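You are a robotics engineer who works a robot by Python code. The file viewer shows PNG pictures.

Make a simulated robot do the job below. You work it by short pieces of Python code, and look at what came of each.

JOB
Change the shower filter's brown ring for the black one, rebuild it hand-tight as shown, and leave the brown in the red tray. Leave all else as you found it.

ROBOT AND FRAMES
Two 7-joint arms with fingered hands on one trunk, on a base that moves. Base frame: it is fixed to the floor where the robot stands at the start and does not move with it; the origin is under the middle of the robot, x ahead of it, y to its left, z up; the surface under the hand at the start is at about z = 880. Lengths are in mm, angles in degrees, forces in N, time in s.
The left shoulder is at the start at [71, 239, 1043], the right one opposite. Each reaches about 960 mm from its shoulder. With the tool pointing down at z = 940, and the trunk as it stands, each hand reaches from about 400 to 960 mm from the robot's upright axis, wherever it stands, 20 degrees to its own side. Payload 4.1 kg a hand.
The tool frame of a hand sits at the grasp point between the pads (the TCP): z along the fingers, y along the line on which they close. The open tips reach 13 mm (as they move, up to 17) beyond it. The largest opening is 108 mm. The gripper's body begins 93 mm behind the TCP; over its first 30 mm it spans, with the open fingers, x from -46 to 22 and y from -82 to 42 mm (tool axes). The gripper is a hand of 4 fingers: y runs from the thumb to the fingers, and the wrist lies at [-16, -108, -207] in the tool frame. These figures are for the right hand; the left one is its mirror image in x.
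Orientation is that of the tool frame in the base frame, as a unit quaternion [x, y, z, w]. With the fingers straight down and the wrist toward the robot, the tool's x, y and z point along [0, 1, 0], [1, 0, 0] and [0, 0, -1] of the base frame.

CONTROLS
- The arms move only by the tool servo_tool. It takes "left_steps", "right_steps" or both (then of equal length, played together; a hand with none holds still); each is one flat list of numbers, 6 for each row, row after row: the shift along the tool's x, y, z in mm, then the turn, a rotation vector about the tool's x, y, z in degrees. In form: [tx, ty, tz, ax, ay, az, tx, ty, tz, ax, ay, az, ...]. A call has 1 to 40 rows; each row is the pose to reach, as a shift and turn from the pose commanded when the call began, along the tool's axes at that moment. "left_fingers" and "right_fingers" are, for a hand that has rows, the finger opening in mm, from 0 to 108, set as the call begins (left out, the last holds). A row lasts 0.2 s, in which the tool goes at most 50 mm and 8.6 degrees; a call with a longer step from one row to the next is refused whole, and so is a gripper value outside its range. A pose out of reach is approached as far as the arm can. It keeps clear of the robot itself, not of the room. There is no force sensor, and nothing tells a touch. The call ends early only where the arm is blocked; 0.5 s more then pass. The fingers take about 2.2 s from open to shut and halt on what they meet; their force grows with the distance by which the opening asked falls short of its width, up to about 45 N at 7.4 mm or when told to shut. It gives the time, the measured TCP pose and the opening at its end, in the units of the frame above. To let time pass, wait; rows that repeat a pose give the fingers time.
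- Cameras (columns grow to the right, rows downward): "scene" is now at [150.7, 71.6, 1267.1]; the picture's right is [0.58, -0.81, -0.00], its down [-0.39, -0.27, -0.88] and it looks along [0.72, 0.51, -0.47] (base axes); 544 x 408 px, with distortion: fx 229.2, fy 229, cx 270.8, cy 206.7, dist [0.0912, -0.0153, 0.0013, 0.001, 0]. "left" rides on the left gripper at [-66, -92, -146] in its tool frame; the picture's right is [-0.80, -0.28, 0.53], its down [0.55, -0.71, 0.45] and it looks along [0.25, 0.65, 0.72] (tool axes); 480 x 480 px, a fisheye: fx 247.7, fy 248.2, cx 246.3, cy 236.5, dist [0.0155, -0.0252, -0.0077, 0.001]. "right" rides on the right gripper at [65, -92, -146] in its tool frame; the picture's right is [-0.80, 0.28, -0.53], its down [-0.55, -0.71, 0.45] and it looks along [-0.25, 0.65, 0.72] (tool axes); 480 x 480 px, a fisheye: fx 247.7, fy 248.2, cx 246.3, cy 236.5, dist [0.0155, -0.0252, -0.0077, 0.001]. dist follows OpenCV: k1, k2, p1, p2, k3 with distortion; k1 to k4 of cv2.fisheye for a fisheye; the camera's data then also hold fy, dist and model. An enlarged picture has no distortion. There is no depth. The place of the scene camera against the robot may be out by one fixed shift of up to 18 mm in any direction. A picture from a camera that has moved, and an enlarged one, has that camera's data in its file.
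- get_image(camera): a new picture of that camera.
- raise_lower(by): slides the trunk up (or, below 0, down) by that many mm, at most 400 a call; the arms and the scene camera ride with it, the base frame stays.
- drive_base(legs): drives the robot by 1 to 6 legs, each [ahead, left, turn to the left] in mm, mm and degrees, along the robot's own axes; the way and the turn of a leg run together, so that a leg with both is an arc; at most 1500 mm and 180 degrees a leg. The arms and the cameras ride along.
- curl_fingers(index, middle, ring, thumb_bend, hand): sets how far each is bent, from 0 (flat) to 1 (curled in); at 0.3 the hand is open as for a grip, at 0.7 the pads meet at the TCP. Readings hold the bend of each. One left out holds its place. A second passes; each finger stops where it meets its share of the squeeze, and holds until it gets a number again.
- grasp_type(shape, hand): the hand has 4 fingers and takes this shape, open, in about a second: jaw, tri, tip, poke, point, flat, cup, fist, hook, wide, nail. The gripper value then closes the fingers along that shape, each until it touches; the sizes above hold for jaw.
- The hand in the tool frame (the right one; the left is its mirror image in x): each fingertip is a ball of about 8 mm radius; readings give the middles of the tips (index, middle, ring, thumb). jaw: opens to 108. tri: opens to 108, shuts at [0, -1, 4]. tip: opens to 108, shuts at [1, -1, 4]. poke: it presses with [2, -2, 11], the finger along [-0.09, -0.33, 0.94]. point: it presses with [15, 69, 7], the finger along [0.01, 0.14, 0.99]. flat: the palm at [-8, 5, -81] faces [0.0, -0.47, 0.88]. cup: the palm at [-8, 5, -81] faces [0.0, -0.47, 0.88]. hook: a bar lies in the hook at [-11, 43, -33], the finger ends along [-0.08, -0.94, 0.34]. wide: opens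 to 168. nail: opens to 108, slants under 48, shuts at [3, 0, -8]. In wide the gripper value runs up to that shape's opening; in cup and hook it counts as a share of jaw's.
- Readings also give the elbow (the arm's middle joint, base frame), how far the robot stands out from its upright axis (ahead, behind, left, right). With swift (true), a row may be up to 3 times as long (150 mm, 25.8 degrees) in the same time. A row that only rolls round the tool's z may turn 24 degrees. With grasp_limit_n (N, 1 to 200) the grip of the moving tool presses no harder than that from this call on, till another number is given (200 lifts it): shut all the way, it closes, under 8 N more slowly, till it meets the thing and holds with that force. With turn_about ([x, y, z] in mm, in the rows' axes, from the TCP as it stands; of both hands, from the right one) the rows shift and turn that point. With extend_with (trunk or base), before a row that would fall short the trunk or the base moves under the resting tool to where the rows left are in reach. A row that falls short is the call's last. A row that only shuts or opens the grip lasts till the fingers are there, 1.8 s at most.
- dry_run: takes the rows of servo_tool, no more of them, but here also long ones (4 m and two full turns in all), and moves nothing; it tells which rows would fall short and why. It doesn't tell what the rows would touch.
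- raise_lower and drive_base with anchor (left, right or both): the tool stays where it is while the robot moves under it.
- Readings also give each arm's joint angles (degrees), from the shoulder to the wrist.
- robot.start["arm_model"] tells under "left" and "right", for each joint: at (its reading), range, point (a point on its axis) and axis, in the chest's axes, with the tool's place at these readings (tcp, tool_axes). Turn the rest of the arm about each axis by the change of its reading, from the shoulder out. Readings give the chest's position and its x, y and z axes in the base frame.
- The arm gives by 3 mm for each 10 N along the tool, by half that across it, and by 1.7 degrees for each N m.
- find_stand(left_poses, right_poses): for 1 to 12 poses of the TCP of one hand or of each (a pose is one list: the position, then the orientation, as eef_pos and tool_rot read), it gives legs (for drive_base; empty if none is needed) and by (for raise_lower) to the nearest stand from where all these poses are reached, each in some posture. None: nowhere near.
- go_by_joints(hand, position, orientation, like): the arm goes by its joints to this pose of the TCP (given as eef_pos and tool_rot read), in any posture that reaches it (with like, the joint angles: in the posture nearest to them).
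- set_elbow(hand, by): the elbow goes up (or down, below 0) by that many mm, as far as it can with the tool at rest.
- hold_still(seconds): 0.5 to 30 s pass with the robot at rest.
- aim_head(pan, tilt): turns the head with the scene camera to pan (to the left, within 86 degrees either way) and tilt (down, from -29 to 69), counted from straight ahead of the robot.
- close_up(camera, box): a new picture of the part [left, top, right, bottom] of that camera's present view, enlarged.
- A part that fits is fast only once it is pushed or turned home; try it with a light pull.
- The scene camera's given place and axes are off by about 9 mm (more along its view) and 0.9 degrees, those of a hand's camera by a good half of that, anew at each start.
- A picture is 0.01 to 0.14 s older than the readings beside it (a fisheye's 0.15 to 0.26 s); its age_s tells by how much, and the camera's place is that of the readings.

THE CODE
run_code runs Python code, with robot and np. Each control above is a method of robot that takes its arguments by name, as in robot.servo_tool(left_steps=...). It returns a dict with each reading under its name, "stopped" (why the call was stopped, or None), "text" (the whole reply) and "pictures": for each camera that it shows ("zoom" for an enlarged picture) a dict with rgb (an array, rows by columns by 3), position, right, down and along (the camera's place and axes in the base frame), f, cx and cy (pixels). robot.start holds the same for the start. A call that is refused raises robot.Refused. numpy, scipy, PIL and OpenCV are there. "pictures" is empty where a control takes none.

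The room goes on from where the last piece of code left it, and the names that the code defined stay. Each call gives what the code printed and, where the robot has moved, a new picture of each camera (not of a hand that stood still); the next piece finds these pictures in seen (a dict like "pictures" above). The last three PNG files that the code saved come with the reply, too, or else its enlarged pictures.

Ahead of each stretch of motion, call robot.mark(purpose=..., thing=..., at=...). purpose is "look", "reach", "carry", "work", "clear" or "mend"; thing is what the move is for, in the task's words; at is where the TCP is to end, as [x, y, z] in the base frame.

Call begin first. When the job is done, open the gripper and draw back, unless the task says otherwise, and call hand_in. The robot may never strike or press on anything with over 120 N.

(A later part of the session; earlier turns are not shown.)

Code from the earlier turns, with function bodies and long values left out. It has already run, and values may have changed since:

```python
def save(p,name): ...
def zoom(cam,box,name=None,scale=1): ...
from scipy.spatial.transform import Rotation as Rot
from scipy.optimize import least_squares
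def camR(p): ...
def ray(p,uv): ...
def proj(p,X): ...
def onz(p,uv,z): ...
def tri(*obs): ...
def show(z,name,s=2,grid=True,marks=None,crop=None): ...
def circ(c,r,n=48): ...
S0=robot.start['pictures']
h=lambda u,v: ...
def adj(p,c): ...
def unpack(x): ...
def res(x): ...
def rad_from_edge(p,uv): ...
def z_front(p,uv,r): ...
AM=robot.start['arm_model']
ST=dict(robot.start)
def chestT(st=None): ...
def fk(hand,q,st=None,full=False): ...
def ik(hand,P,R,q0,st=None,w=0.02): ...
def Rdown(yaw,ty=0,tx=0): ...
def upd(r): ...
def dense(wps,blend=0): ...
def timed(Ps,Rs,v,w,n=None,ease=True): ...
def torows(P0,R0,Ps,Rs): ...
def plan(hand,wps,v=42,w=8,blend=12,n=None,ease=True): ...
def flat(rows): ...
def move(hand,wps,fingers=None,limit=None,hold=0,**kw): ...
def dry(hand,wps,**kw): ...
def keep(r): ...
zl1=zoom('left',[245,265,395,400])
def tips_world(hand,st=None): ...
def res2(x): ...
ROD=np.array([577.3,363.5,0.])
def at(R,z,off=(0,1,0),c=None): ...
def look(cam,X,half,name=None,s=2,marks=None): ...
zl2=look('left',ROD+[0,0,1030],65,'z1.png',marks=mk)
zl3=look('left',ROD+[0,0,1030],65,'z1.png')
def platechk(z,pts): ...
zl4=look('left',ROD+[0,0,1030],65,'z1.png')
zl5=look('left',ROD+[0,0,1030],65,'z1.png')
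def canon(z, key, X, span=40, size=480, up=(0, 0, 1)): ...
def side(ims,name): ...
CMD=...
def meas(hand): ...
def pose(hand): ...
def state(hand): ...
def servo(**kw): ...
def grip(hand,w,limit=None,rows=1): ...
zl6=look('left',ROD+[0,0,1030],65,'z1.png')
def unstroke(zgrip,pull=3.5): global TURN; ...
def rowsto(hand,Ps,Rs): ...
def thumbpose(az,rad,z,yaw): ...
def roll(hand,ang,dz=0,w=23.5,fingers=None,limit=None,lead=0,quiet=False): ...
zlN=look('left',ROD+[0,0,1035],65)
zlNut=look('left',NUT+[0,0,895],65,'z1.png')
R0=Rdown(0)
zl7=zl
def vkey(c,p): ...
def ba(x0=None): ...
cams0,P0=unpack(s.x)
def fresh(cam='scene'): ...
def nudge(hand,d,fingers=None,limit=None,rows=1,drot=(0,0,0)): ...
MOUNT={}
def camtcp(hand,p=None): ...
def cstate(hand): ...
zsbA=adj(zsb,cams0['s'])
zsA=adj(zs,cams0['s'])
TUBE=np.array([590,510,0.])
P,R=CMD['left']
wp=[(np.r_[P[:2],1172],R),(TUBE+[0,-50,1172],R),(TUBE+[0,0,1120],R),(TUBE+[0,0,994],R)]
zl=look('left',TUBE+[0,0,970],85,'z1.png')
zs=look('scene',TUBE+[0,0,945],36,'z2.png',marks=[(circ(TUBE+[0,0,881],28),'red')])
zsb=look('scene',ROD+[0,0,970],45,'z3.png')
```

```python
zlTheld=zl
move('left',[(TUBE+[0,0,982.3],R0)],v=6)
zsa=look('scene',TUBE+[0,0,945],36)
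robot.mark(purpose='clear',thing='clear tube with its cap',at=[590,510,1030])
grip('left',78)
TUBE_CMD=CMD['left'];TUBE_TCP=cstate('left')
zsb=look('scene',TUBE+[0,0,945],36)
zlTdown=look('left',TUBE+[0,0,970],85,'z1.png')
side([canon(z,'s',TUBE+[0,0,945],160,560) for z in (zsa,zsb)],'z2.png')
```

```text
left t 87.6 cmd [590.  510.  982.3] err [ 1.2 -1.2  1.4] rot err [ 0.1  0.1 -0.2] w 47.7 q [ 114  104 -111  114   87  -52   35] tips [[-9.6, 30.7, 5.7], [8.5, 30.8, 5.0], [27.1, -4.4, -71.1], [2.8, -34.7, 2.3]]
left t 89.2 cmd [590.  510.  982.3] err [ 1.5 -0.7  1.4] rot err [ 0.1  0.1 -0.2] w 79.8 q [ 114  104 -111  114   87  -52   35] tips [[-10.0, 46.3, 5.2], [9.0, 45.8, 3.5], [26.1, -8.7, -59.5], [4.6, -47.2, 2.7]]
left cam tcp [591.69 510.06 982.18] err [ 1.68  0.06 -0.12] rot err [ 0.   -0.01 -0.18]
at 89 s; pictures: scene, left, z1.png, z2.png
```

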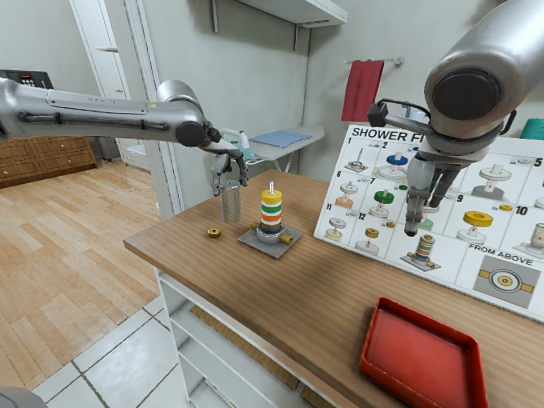

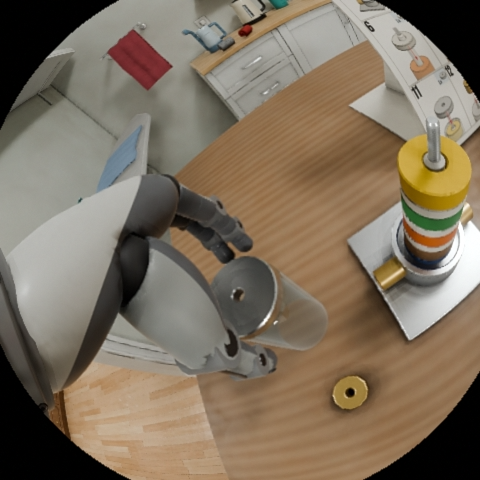

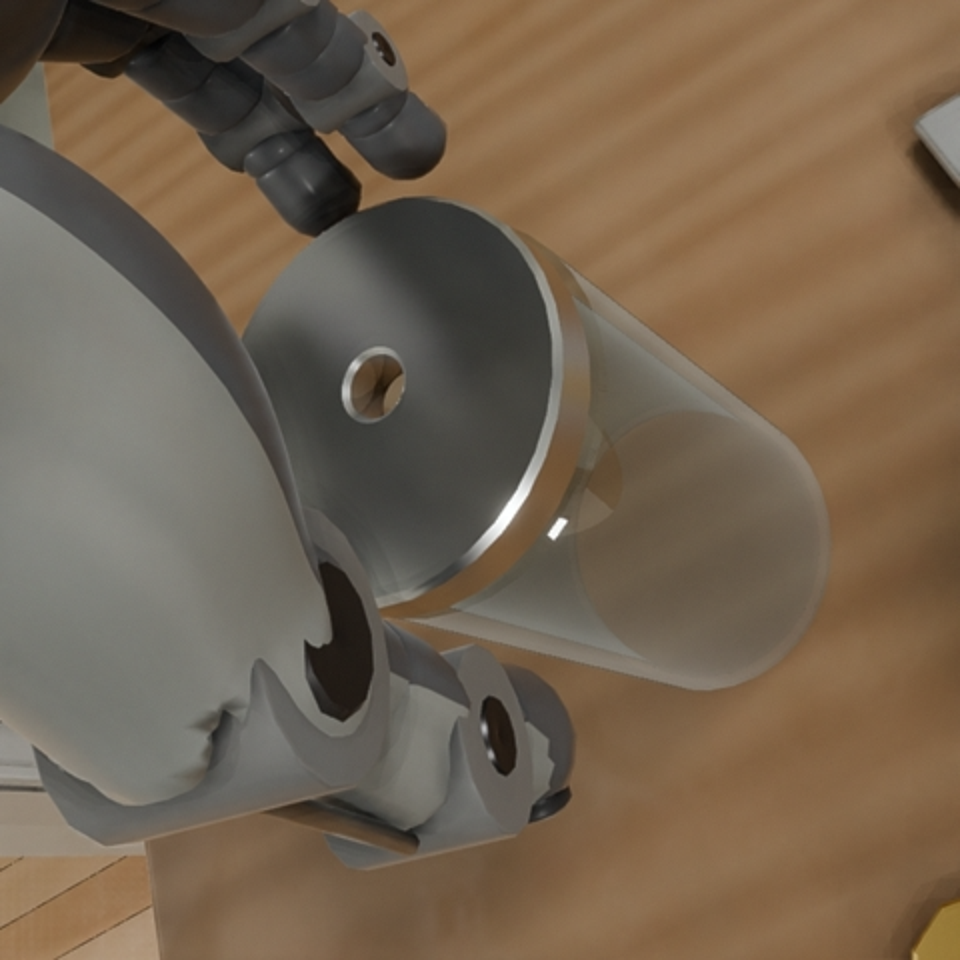

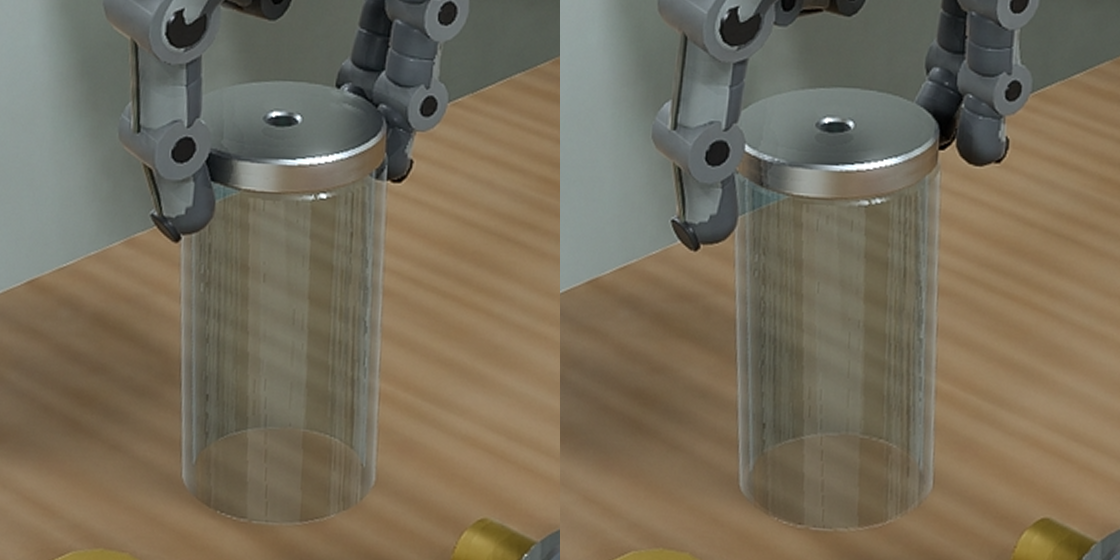

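```python
Pt,Rt=camtcp('left',zlTheld)
zsH=adj(zs,cams0['s']);zlH=adj(zlTheld,cams0['l'])
for n,a,b in [('thumb IP',(416,249),(464,638)),('thumb MCP',(410,107),(320,600)),('idx DIP',(698,186),(381,87)),('cap hole',(532,210),(343,352))]:
    Xw,e=tri((zsH,h(*a)),(zlH,h(*b)));print(n,(Xw-Pt)@Rt,e)
Pn,Rn=TUBE_TCP
def tl(pts): return Pn+np.array(pts,float)@Rn.T
def stackmarks(tilt,grip_c=(0,-0.5,3.5),zr=954):
    ax=np.array([-np.sin(np.radians(tilt)),0,-np.cos(np.radians(tilt))]);e1=np.array([0,1.,0]);e2=np.cross(ax,e1)
    t=np.linspace(0,2*np.pi,40)[:,None];c=np.array(grip_c)
    ring=lambda z,r:c+ax*(z-zr)+r*(np.cos(t)*e1+np.sin(t)*e2)
    return np.r_[ring(1011,24),ring(zr,24),ring(1040,4),c+np.outer(np.arange(57,86,2),ax)]
mk=[(tl(stackmarks(20)),'red'),(tl(stackmarks(0)),'blue')]
z=look('scene',tl([0,-10,-50]),40,'z1.png',marks=mk)
z=look('left',tl([0,0,-40]),130,'z2.png',marks=mk)
```

```text
thumb IP [ -6.5 -43.5 -17.9] [0.2 0.2]
thumb MCP [-12.2 -46.6 -53.9] [0.3 0.3]
idx DIP [-17.6  40.1  -9.2] [0. 0.]
cap hole [  1.6   1.1 -10.5] [0.4 0.4]
at 89 s; pictures: z1.png, z2.png
```

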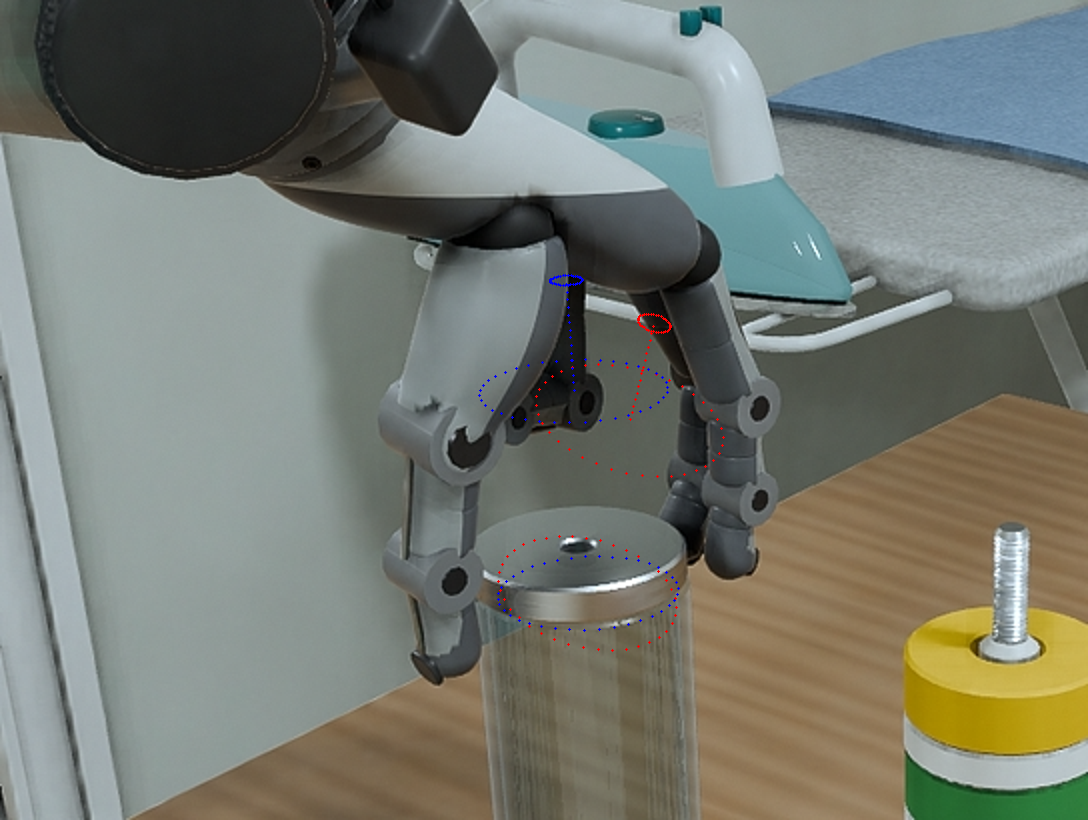

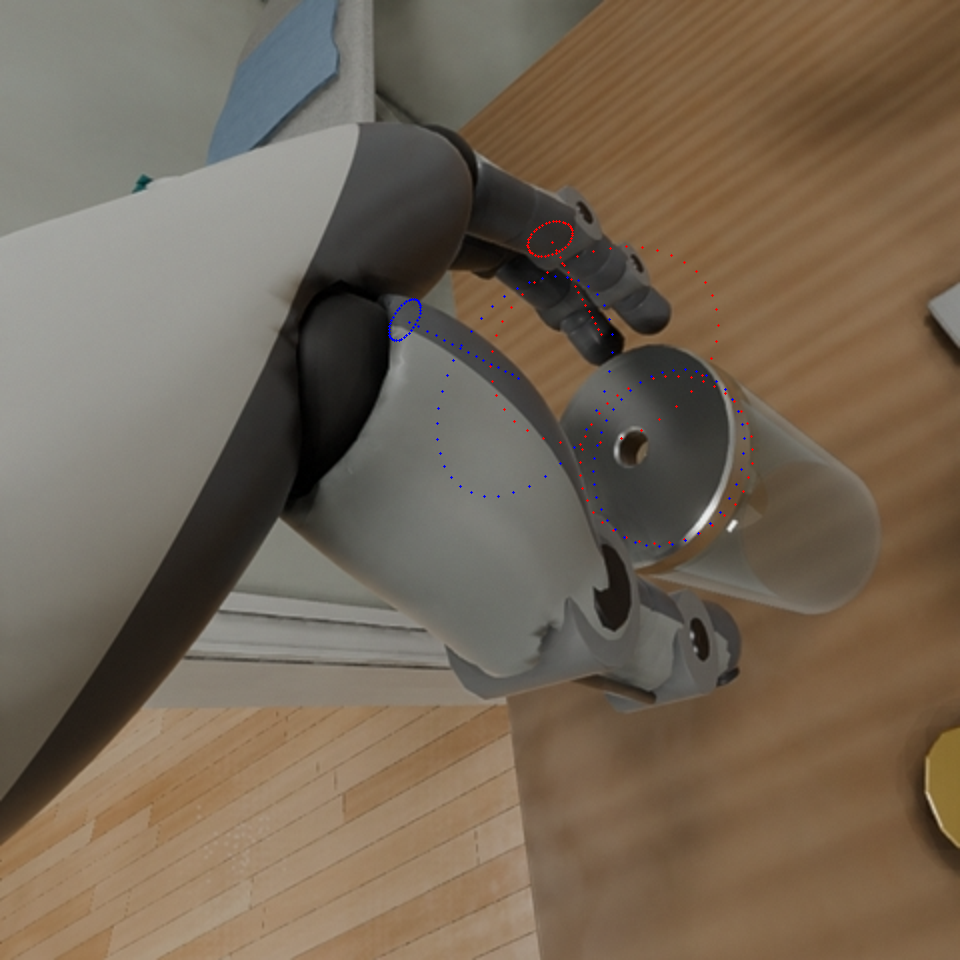

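```python
RL=Rdown(0,-16)
GL=np.array([-0.1,-0.5,4.1])
Pg=ROD+[0,0,954.5]-RL@GL;print(Pg)
robot.mark(purpose='reach',thing='orange ring with the rings above it',at=list(Pg))
wp=[(TUBE+[0,0,1035],R0),(np.array([585,450,1066.]),Rdown(0,-8)),(np.r_[Pg[:2],1070],RL),(Pg+[0,-0.8,0],RL)]
dry('left',wp,blend=8)
move('left',wp,blend=8,fingers=72,v=lambda p: 22 if (p[1]<370) else 40)
cstate('left')
mk=[(circ(ROD+[0,0,946],24),'red'),(circ(ROD+[0,0,962],24),'red'),(tips_world('left'),'lime')]
zl=look('left',ROD+[0,0,975],110,'z1.png',marks=mk)
zs=look('scene',ROD+[0,0,995],42,'z2.png',marks=mk)
zr=zoom('right',[0,120,80,260]);show(zr,'z3.png',2)
```

```text
[579.1 364.5 958.4]
9 every row is in reach
left fingertips at the last pose, as now bent (base frame): [[626.0, 353.0, 957.0], [626.0, 371.0, 952.0], [572.0, 406.0, 1009.0], [533.0, 368.0, 954.0]]
left t 92.1 cmd [579.1 363.7 958.4] err [0.3 1.  0.1] rot err [-0.1 -0.2  0. ] w 73.0 q [ 113  101 -113  128   83  -41   59] tips [[-9.7, 43.7, 4.7], [8.5, 42.4, 4.1], [26.6, -7.8, -58.5], [4.9, -44.0, 2.5]]
left cam tcp [579.11 365.7  957.78] err [-0.01  2.04 -0.63] rot err [-0.07 -0.    0.02]
at 92 s; pictures: scene, left, z1.png, z2.png, z3.png
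```

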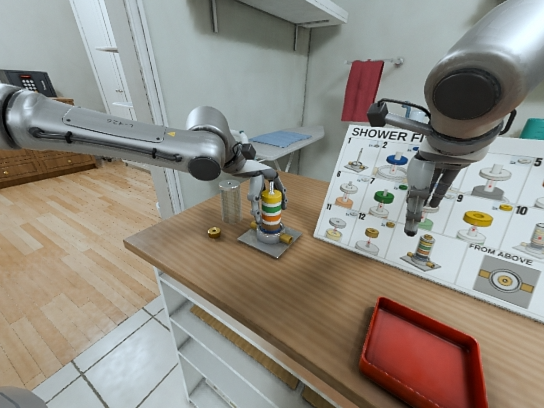

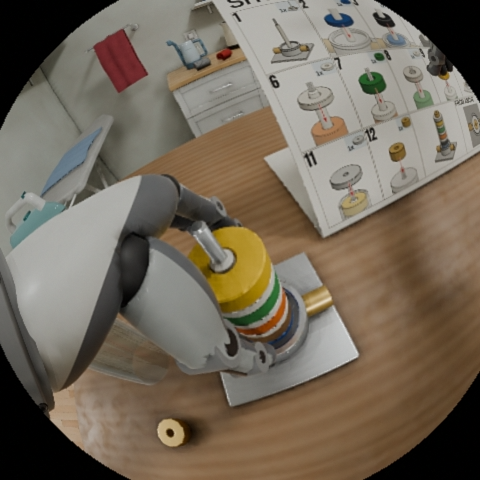

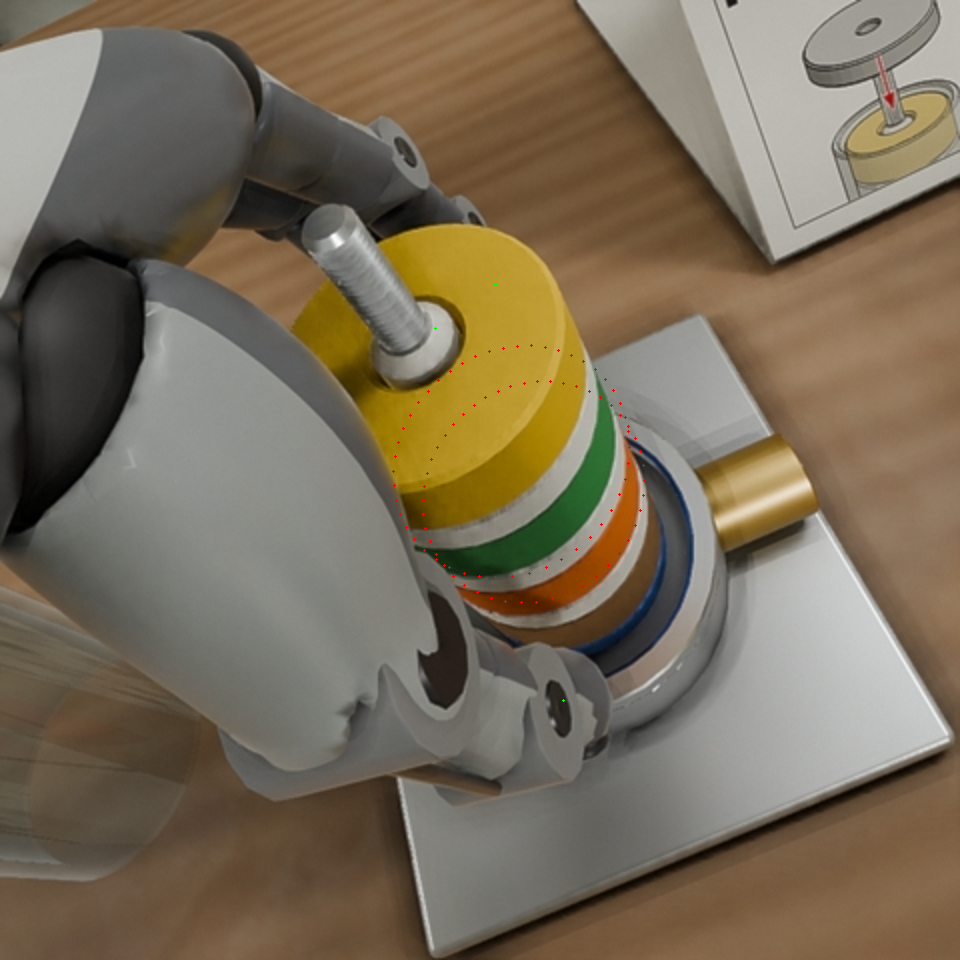

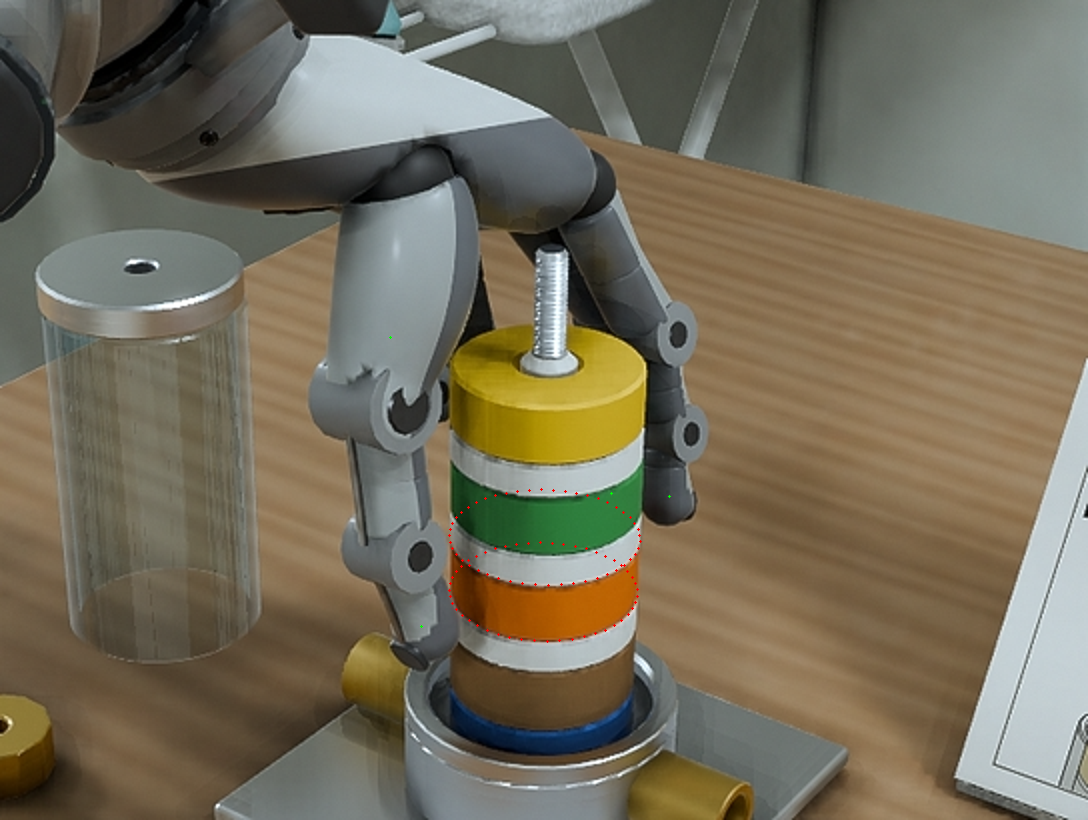

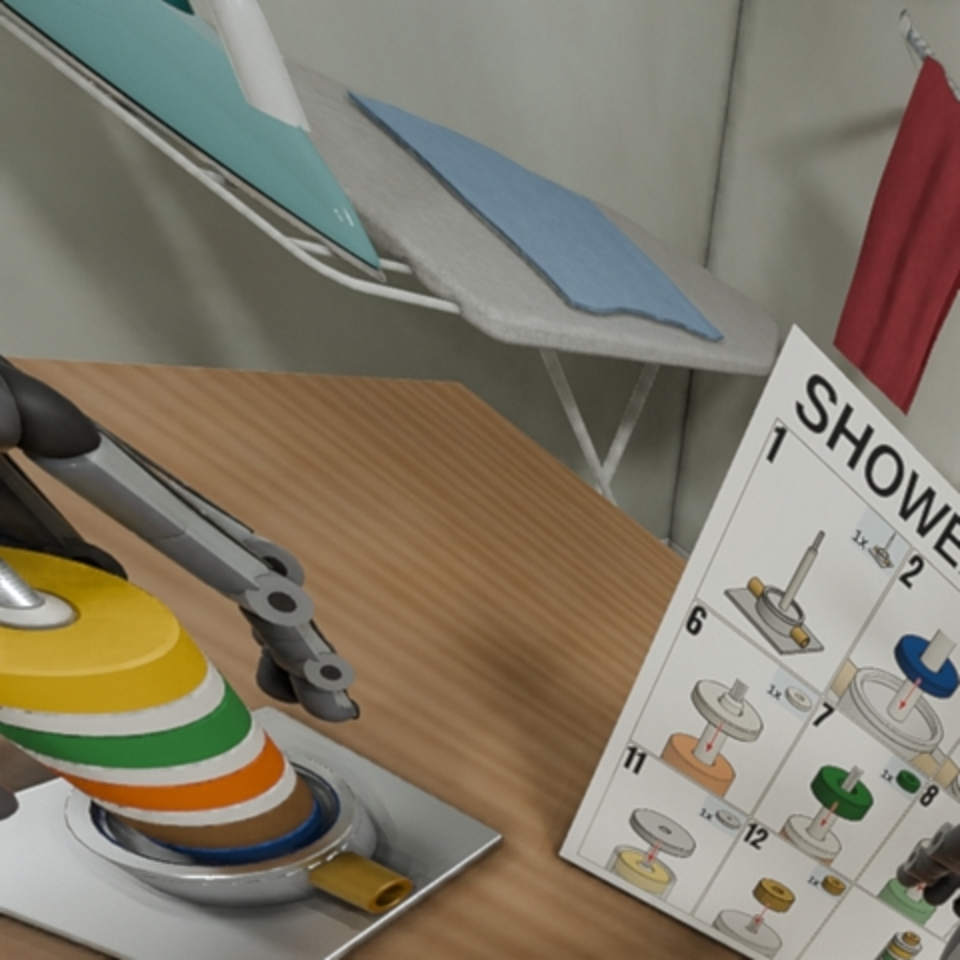

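```python
def locate(hand,items,verbose=True):
    # items: list of (picture, key or point, uv in the doubled picture)
    c=cams0[hand[0]]
    def mk(p,e):
        q=adj(p,c);Rw=Rot.from_rotvec(np.radians(e[3:])).as_matrix()
        q['position']=q['position']+e[:3];q['right'],q['down'],q['along']=(Rw@camR(q)).T;return q
    def f(e):
        r=[]
        for p,k,uv in items: r+=list(proj(mk(p,e),P0[k] if isinstance(k,str) else k)[0]-h(*uv))
        return np.r_[r,e[:3]/2,e[3:]/0.25]
    s_=least_squares(f,np.zeros(6));e=s_.x
    P,R=camtcp(hand,items[0][0]);Rw=Rot.from_rotvec(np.radians(e[3:])).as_matrix()
    cp=items[0][0]['position'];Pt=cp+e[:3]+Rw@(P-cp);Rt=Rw@R
    with np.printoptions(precision=2): print('true tcp',Pt,'vs cmd',Pt-CMD[hand][0],'e',e,'res',s_.fun[:-6])
    return Pt,Rt,(lambda p:mk(p,e))
zl8=zl
Pt,Rt,fix=locate('left',[(zl,'T',(329,227)),(zl,'C',(702,316)),(zl,'B',(951,740)),(zl,'A',(434,953)),(zl,'S',(773,259))])
print('ring centre in tool',(ROD+[0,0,954]-Pt)@Rt)
show(fix(zl),'z1.png',marks=[(circ(ROD+[0,0,z_],24),'red') for z_ in (946,962,1010.5)])
```

```text
true tcp [581.08 364.07 959.98] vs cmd [1.96 0.42 1.57] e [ 2.24 -1.35  2.39 -0.13  0.09  0.05] res [-0.35 -0.5  -0.5   0.82 -0.16 -0.27  0.66  0.1   0.64  0.09]
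ring centre in tool [ 0.9 -2.5  6. ]
at 92 s; pictures: z1.png
```

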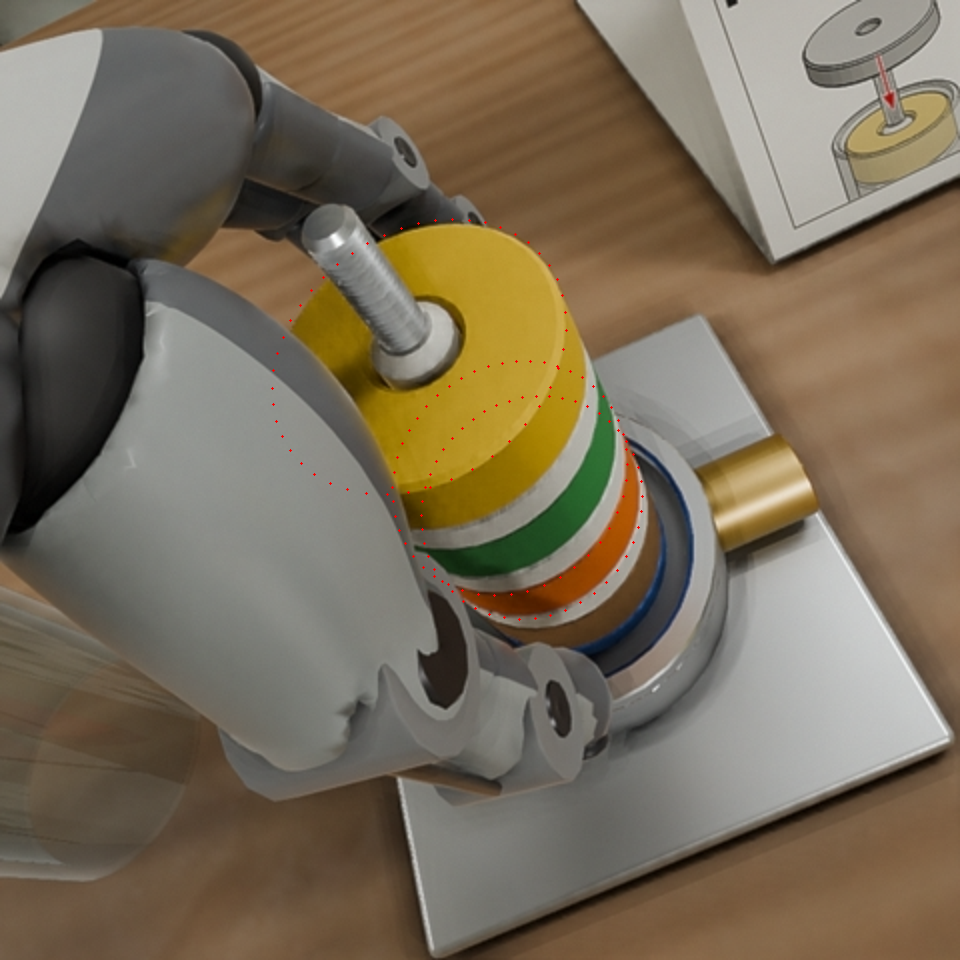

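```python
nudge('left',[-1.6,0.3,-1.5],fingers=0,limit=14,rows=6)
cstate('left')
zl9=look('left',ROD+[0,0,975],110,'z1.png')
zs9_=look('scene',ROD+[0,0,985],32,'z2.png')
zr=zoom('right',[0,170,50,260]);show(zr,'z3.png',2)
```

```text
left t 93.8 cmd [577.5 364.  956.9] err [-0.3  0.4  0.5] rot err [-0.2 -0.1 -0.1] w 40.3 q [ 113  101 -113  128   83  -41   59] tips [[-10.3, 26.5, 5.0], [8.9, 27.1, 4.5], [27.4, -7.8, -59.4], [2.4, -31.1, 2.4]]
left cam tcp [578.35 364.87 957.2 ] err [0.83 0.92 0.29] rot err [-0.16 -0.05  0.03]
at 94 s; pictures: scene, left, z1.png, z2.png, z3.png
```

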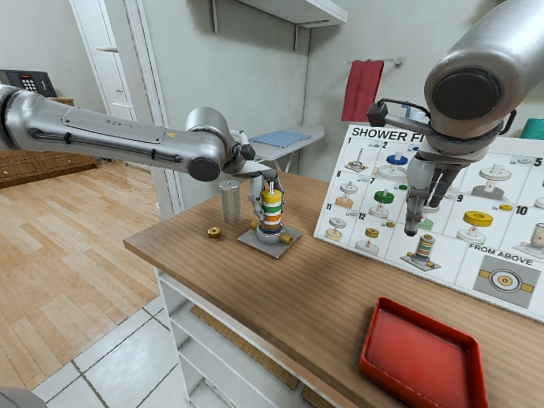

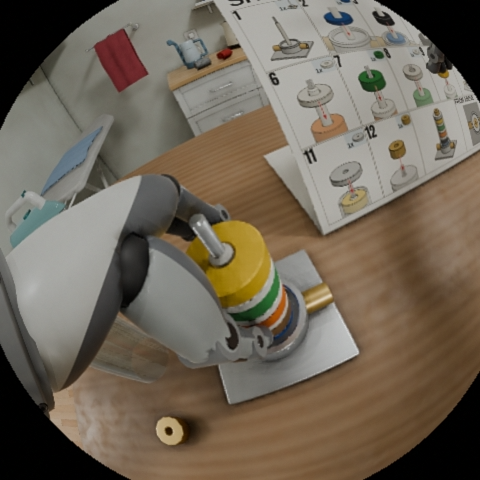

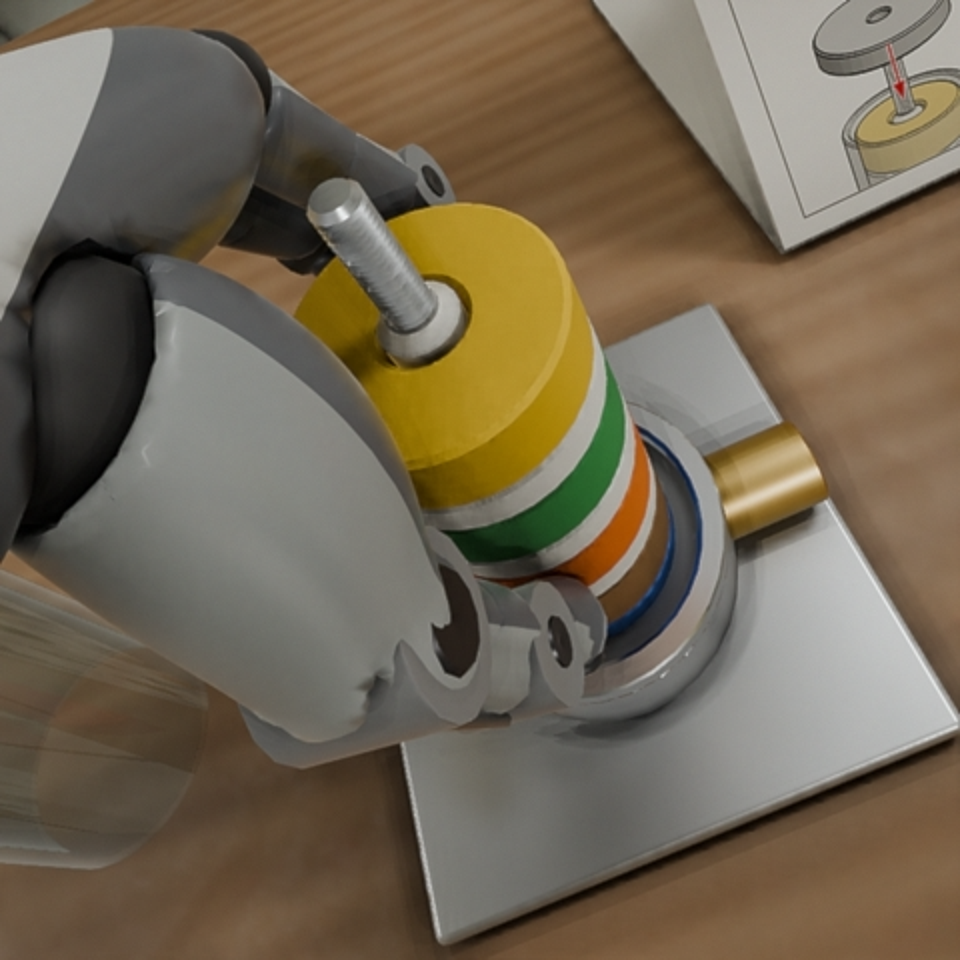

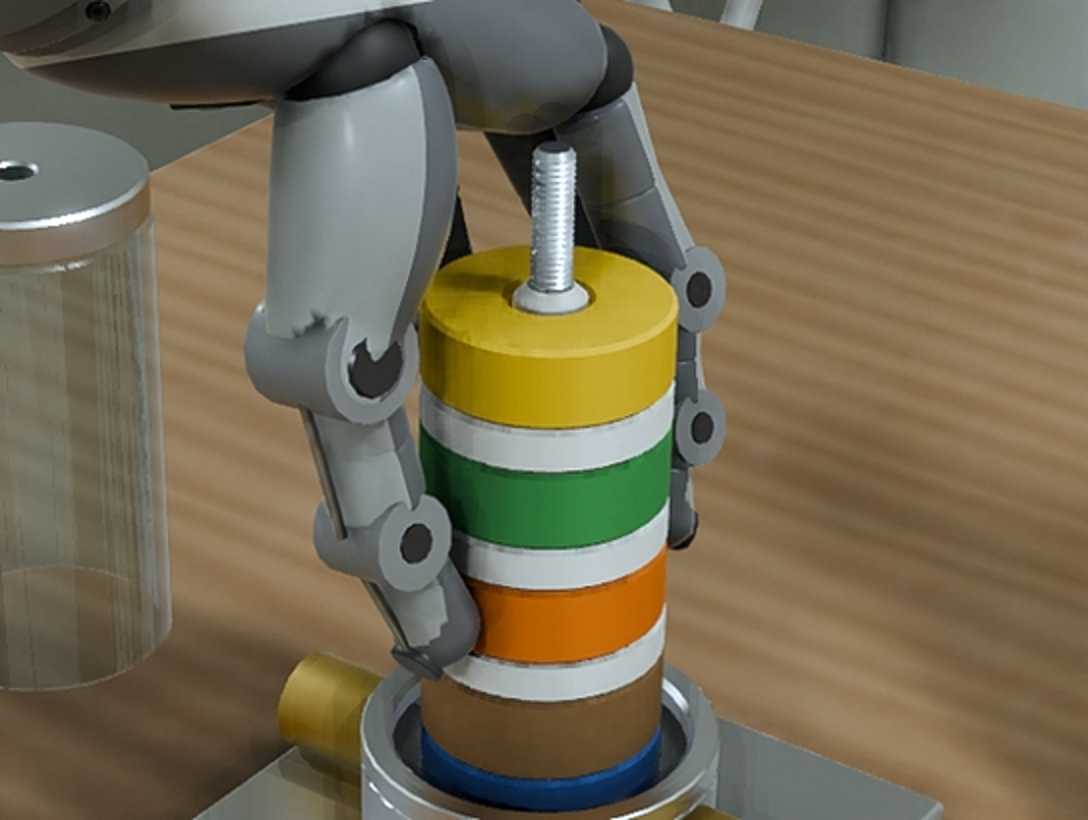

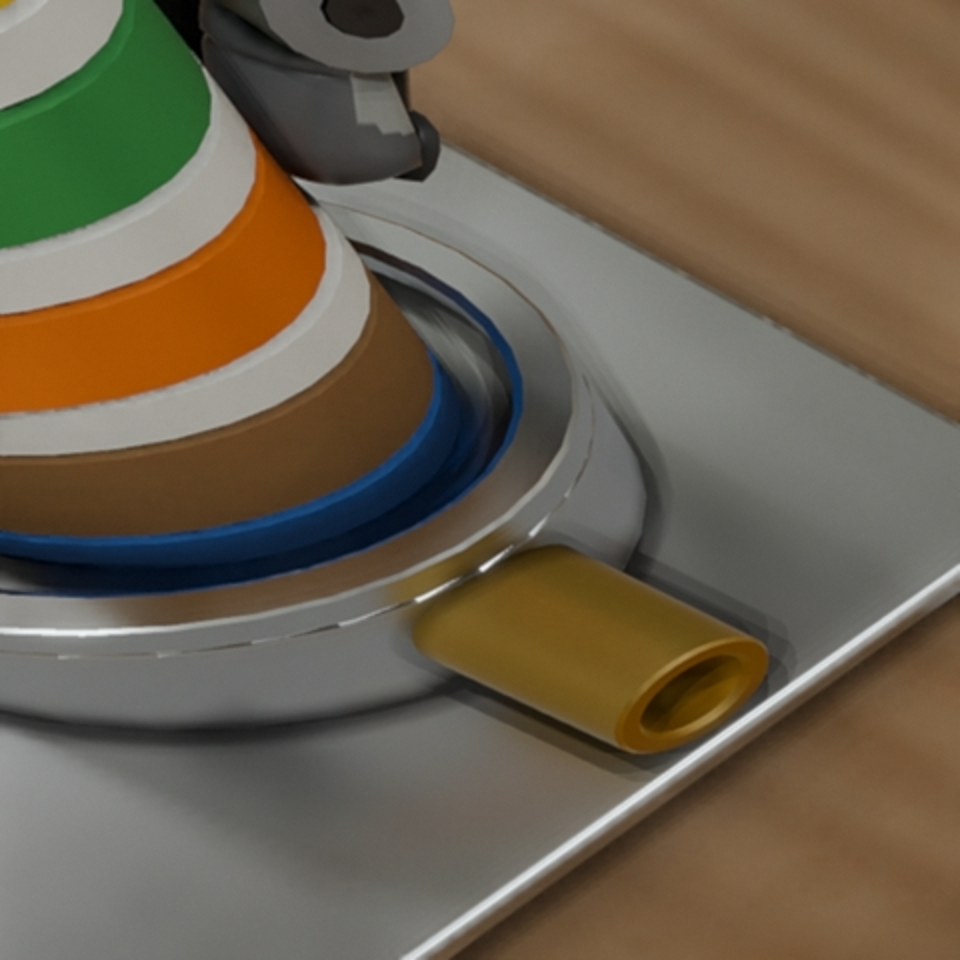

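```python
STACK_SEAT_CMD=CMD['left']
STACK_SEAT=locate('left',[(zl9,'T',(333,202)),(zl9,'C',(709,305)),(zl9,'A',(443,942)),(zl9,'S',(783,248))])
robot.mark(purpose='carry',thing='orange ring with the rings above it',at=[545,500,1070])
P,R=CMD['left']
move('left',[(P+[0,0,78],R)],v=13)
cstate('left')
zl10=look('left',ROD+[0,0,1030],110,'z1.png')
zs10_=look('scene',ROD+[0,0,1030],42,'z2.png')
```

```text
true tcp [579.23 364.78 957.52] vs cmd [1.71 0.83 0.61] e [ 1.28  0.07  0.57 -0.02  0.15 -0.06] res [-0.31 -0.36  0.27  0.93  0.32 -0.3  -0.06  0.2 ]
left t 95.9 cmd [ 577.5  364.  1034.9] err [0.6 1.2 0.6] rot err [-0.2 -0.1 -0.1] w 37.4 q [ 123  101 -110  124   96  -50   53] tips [[-8.9, 26.7, 4.7], [10.0, 25.7, 3.6], [27.5, -3.9, -71.2], [1.8, -30.4, 3.3]]
left cam tcp [ 578.35  364.24 1034.87] err [ 0.83  0.28 -0.04] rot err [-0.16 -0.14  0.04]
at 96 s; pictures: scene, left, z1.png, z2.png
```

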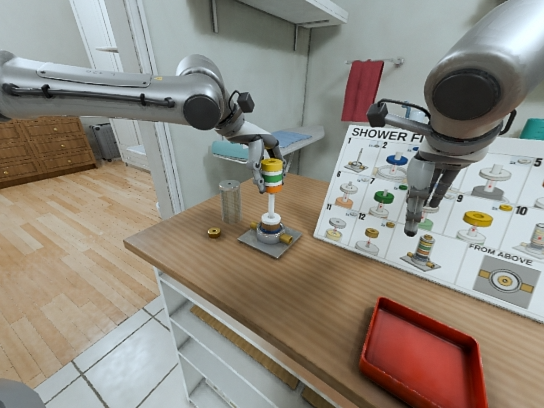

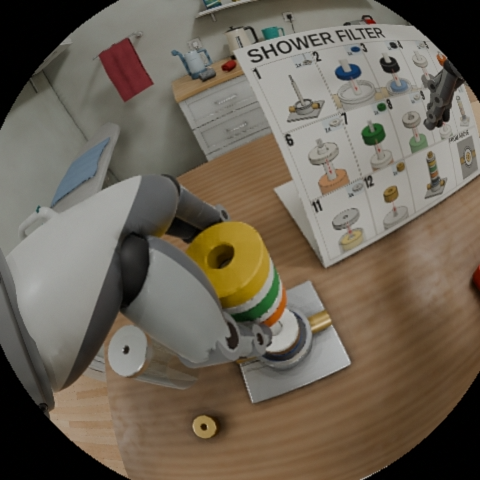

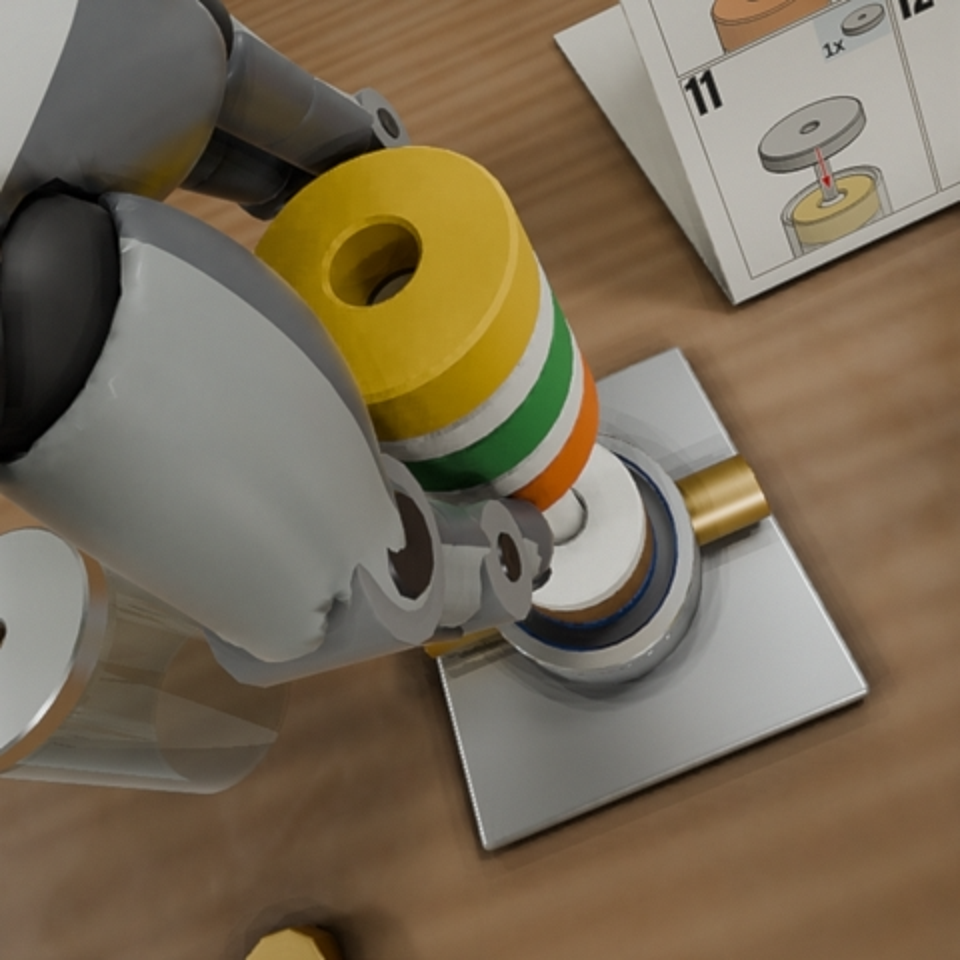

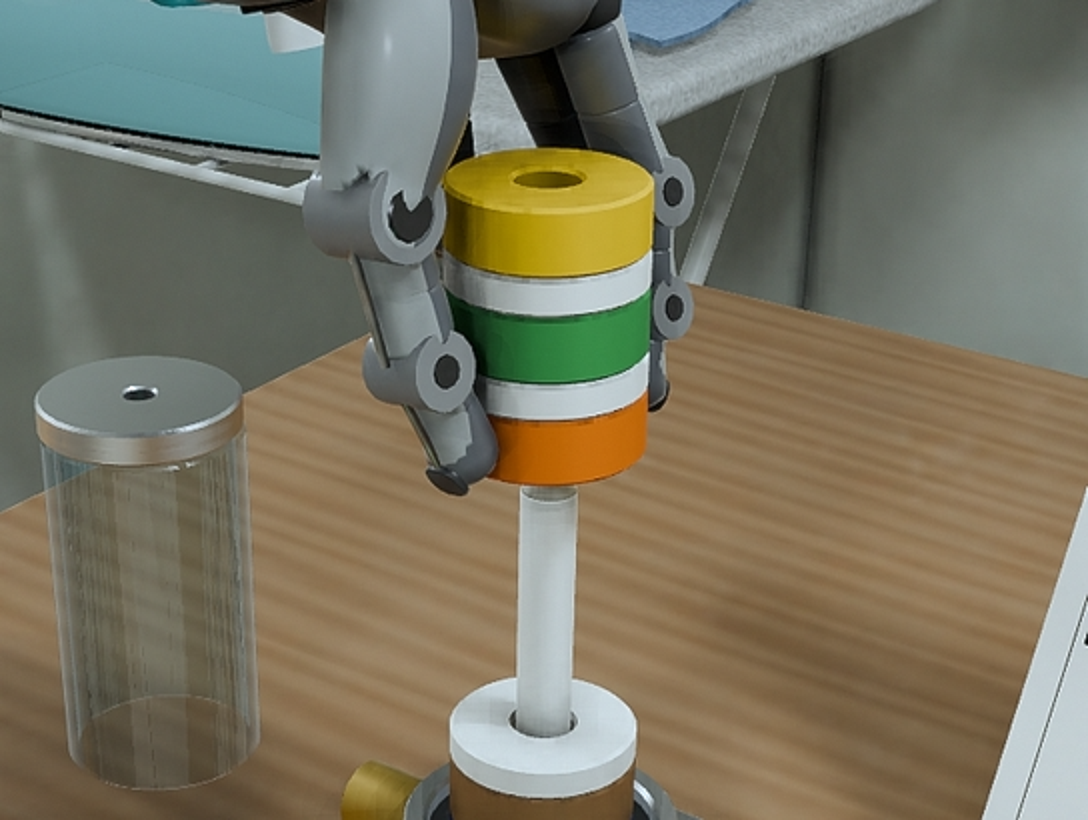

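```python
STACK_UP=locate('left',[(zl10,'C',(677,348)),(zl10,'B',(865,690)),(zl10,'A',(488,848)),(zl10,'S',(735,300))]);STACK_UP_CMD=CMD['left']
RR=Rdown(60,20)
def ringpose(c,z,R,tilt_e=1.4,yy=-0.7):
    e=R[:,0].copy();e[2]=0;e/=np.linalg.norm(e)
    return np.array([c[0],c[1],z])-tilt_e*e-yy*R[:,1]
Pb=ringpose(ROD,933.8,RR);print(Pb)
wpR=[(np.array([590,200,1075.]),Rdown(30,10)),(np.r_[Pb[:2],1075],RR),(Pb,RR)]
dry('right',wpR)
dry('right',wpR+[(np.r_[Pb[:2],1075],RR),(np.array([465,25,1000.]),Rdown(20,20)),(np.array([465,25,900.]),Rdown(20,20)),(np.array([465,25,950.]),Rdown(10,0)),(np.array([521,-325,950.]),Rdown(0,0)),(np.array([521,-325,900.]),Rdown(0,20))],v=100,w=25)
q=np.array(ST['right_joint angles'])
for P,R in wpR:
    q,e=ik('right',P,R,q);print(q,e,fk('right',q,full=True)[2][[3,5]])
```

```text
true tcp [ 578.12  364.25 1033.73] vs cmd [ 0.6   0.29 -1.19] e [ 0.01 -0.07 -1.02  0.03  0.08 -0.01] res [-0.15  0.65  0.79 -0.23 -0.38 -0.47 -0.34  0.39]
[580.2 363.1 933.8]
13 right hand would fall short: row 9, 10, 11, 12, 13 (row 9: joint 7 at its end (1 is at the shoulder); short by 32.0 mm and 6.0 degrees; another posture of the arm reaches the last pose; with extend_with the robot looks for a place from which the rows are in reach)
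right fingertips at the last pose, as now bent (base frame): [[601.0, 420.0, 935.0], [617.0, 412.0, 928.0], [633.0, 403.0, 926.0], [554.0, 306.0, 931.0]]
17 right hand would fall short: row 4, 5, 6 (row 4: joint 7 at its end (1 is at the shoulder); short by 32.0 mm and 6.0 degrees; another posture of the arm reaches the last pose; with extend_with the robot looks for a place from which the rows are in reach)
right fingertips at the last pose, as now bent (base frame): [[583.0, -316.0, 900.0], [584.0, -334.0, 893.0], [584.0, -352.0, 891.0], [461.0, -332.0, 896.0]]
[ 102.7   21.8  -54.3   70.4 -101.6   78.7 -135.2] 0.00825800665558629 [[ 461.9 -206.8 1167. ]
 [ 522.2  101.  1276.1]]
[ 105.1   -0.7  -46.7   36.8  -89.7   67.9 -169. ] 25.999525210107585 [[ 430.8  -65.3 1136.8]
 [ 566.6  212.8 1256.6]]
[  94.2   -1.   -57.9   44.   -89.8   58.  -169. ] 21.003698889992844 [[ 445.2  -81.9 1063.1]
 [ 571.5  219.4 1121.3]]
at 96 s; pictures: scene
```

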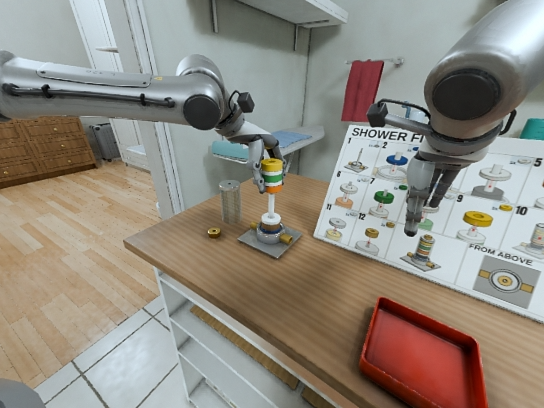

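```python
for yaw in (0,10,20,30,40,50,60,80,100):
    q=np.array(ST['right_joint angles']);out=[]
    R=Rdown(yaw,20)
    for P in [np.array([590,200,1075.]),ringpose(ROD,1075,R),ringpose(ROD,934,R)]:
        q,e=ik('right',P,R,q);out.append((np.round(q).astype(int),round(e,1)))
    print(yaw,out[1],out[2],fk('right',q,full=True)[2][[3,5]].ravel())
rng=np.random.default_rng(0);rg=np.array(AM['right']['range'])
for i in range(12):
    q,e=ik('right',Pb,RR,rng.uniform(rg[:,0],rg[:,1]),w=0.001)
    if e<1: print(np.round(q),fk('right',q,full=True)[2][3])
```

```text
0 (array([ 116,   -1,  -57,   45, -113,   79, -102]), np.float64(0.0)) (array([ 104,   -2,  -65,   55, -121,   73,  -91]), np.float64(0.0)) [ 428.5  -54.1 1116.9  471.1  275.8 1123. ]
10 (array([ 113,    0,  -55,   46, -110,   75, -112]), np.float64(0.0)) (array([ 102,   -1,  -64,   56, -118,   68, -103]), np.float64(0.0)) [ 437.6  -69.9 1106.7  487.9  258.5 1123. ]
20 (array([ 111,    1,  -54,   45, -106,   71, -125]), np.float64(0.0)) (array([  99,    0,  -62,   55, -114,   64, -116]), np.float64(0.0)) [ 443.6  -80.6 1094.   507.5  244.3 1123. ]
30 (array([ 109,    1,  -51,   41, -101,   69, -139]), np.float64(0.0)) (array([  97,    0,  -59,   52, -109,   61, -131]), np.float64(0.0)) [ 446.2  -84.9 1079.4  529.2  233.8 1123. ]
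40 (array([ 108,   -1,  -48,   36,  -96,   69, -154]), np.float64(0.0)) (array([  94,   -1,  -56,   48, -103,   60, -148]), np.float64(0.0)) [ 445.1  -81.7 1065.5  552.5  227.2 1123. ]
50 (array([ 108,   -3,  -46,   29,  -90,   70, -169]), np.float64(2.0)) (array([  94,   -3,  -53,   41,  -95,   61, -166]), np.float64(0.0)) [ 440.2  -70.9 1058.3  576.5  224.7 1123. ]
60 (array([ 105,   -1,  -47,   37,  -90,   68, -169]), np.float64(26.0)) (array([  94,   -1,  -58,   44,  -90,   58, -169]), np.float64(21.0)) [ 445.2  -81.9 1063.2  571.6  219.4 1121.5]
80 (array([ 102,    2,  -48,   47,  -90,   66, -169]), np.float64(77.3)) (array([  94,    2,  -62,   52,  -90,   55, -169]), np.float64(73.1)) [ 452.8 -101.3 1068.7  547.5  212.6 1120.2]
100 (array([ 101,    5,  -50,   54,  -90,   64, -169]), np.float64(130.3)) (array([  97,    5,  -67,   60,  -90,   50, -169]), np.float64(125.4)) [ 457.  -114.9 1086.7  519.6  209.5 1117.8]
[ 129.   -6. -144.   55.   46.   40.  134.] [ 372.8  -12.3 1214.1]
[ 130.  -10. -130.   39. -161.  -44.  -19.] [ 350.5   18.3 1206.8]
[ 83. -20. -20.  55.  48. -83.  13.] [391.9  -7.1 983.9]
at 96 s; pictures: none, as the robot has not moved
```

```python
def both(wl,wr,kl={},kr={},lead_r=0,lead_l=0,dryrun=False,**extra):
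    a=plan('left',wl,**kl);b=plan('right',wr,**kr)
    a=np.r_[np.zeros((lead_l,6)),a];b=np.r_[np.zeros((lead_r,6)),b];n=max(len(a),len(b))
    a=np.r_[a,np.repeat(a[-1:],n-len(a),0)];b=np.r_[b,np.repeat(b[-1:],n-len(b),0)]
    if dryrun: print(n,robot.dry_run(left_steps=flat(a),right_steps=flat(b))['text']);return
    r=servo(left_steps=flat(a),right_steps=flat(b),**extra);state('left');state('right');return r
RR=Rdown(20,20)
Pb=ringpose(ROD,933.8,RR);print(Pb)
P,R=CMD['left']
WAIT=np.array([560,510,1078.])
wl=[(P+[0,0,42],R),(WAIT,R)]
wr=[(np.array([595,230,1076.]),Rdown(15,14)),(np.r_[Pb[:2],1076],RR),(np.r_[Pb[:2],975],RR)]
both(wl,wr,dict(v=20,blend=6),dict(v=36,blend=8),lead_r=2,dryrun=True)
```

```text
[579.8 362.2 933.8]
15 every row is in reach
left fingertips at the last pose, as now bent (base frame): [[587.0, 500.0, 1076.0], [587.0, 519.0, 1072.0], [556.0, 556.0, 1139.0], [531.0, 511.0, 1075.0]]
right fingertips at the last pose, as now bent (base frame): [[632.0, 391.0, 976.0], [640.0, 375.0, 970.0], [646.0, 358.0, 967.0], [523.0, 335.0, 972.0]]
at 96 s; pictures: scene
```

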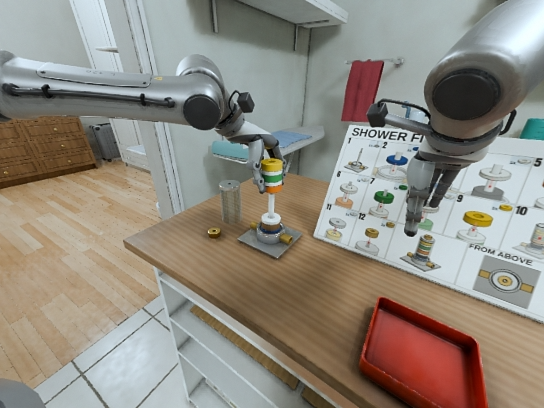

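```python
robot.mark(purpose='reach',thing='brown ring',at=list(Pb))
upd(robot.grasp_type(shape='tri',hand='right'))
both(wl,wr,dict(v=20,blend=6),dict(v=36,blend=8),lead_r=2,right_fingers=72)
cstate('right')
zr1=look('right',ROD+[0,0,960],115,'z1.png',marks=[(np.array([P0[k] for k in 'ABCDTS']),'red'),(tips_world('right'),'lime')])
zlw=look('left',ROD+[0,0,970],70,'z2.png',marks=[(np.array([P0[k] for k in 'ABCDTS']),'red'),(tips_world('right'),'lime')])
zs=look('scene',ROD+[0,0,965],45,'z3.png',marks=[(np.array([P0[k] for k in 'ABCDTS']),'red'),(tips_world('right'),'lime')])
```

```text
left t 101.0 cmd [ 560.  510. 1078.] err [2.5 1.2 1. ] rot err [-0.2 -0.1 -0.1] w 36.9 q [ 121  108 -103  104  112  -62   24] tips [[-10.6, 26.2, 4.3], [7.9, 26.0, 3.6], [27.5, -3.9, -71.2], [1.8, -30.4, 3.3]]
right t 101.0 cmd [579.8 362.2 975. ] err [-1.   1.1  2.1] rot err [-0.3  0.  -0.2] w 72.3 q [ 103    2  -60   55 -111   66 -117] tips [[9.2, 43.1, 4.4], [-9.9, 43.9, 3.7], [-27.6, -7.7, -59.7], [-5.6, -43.7, 2.7]]
right cam tcp [578.08 363.55 975.75] err [-1.68  1.4   0.75] rot err [-0.02 -0.15 -0.19]
at 101 s; pictures: scene, right, left, z1.png, z2.png, z3.png
```

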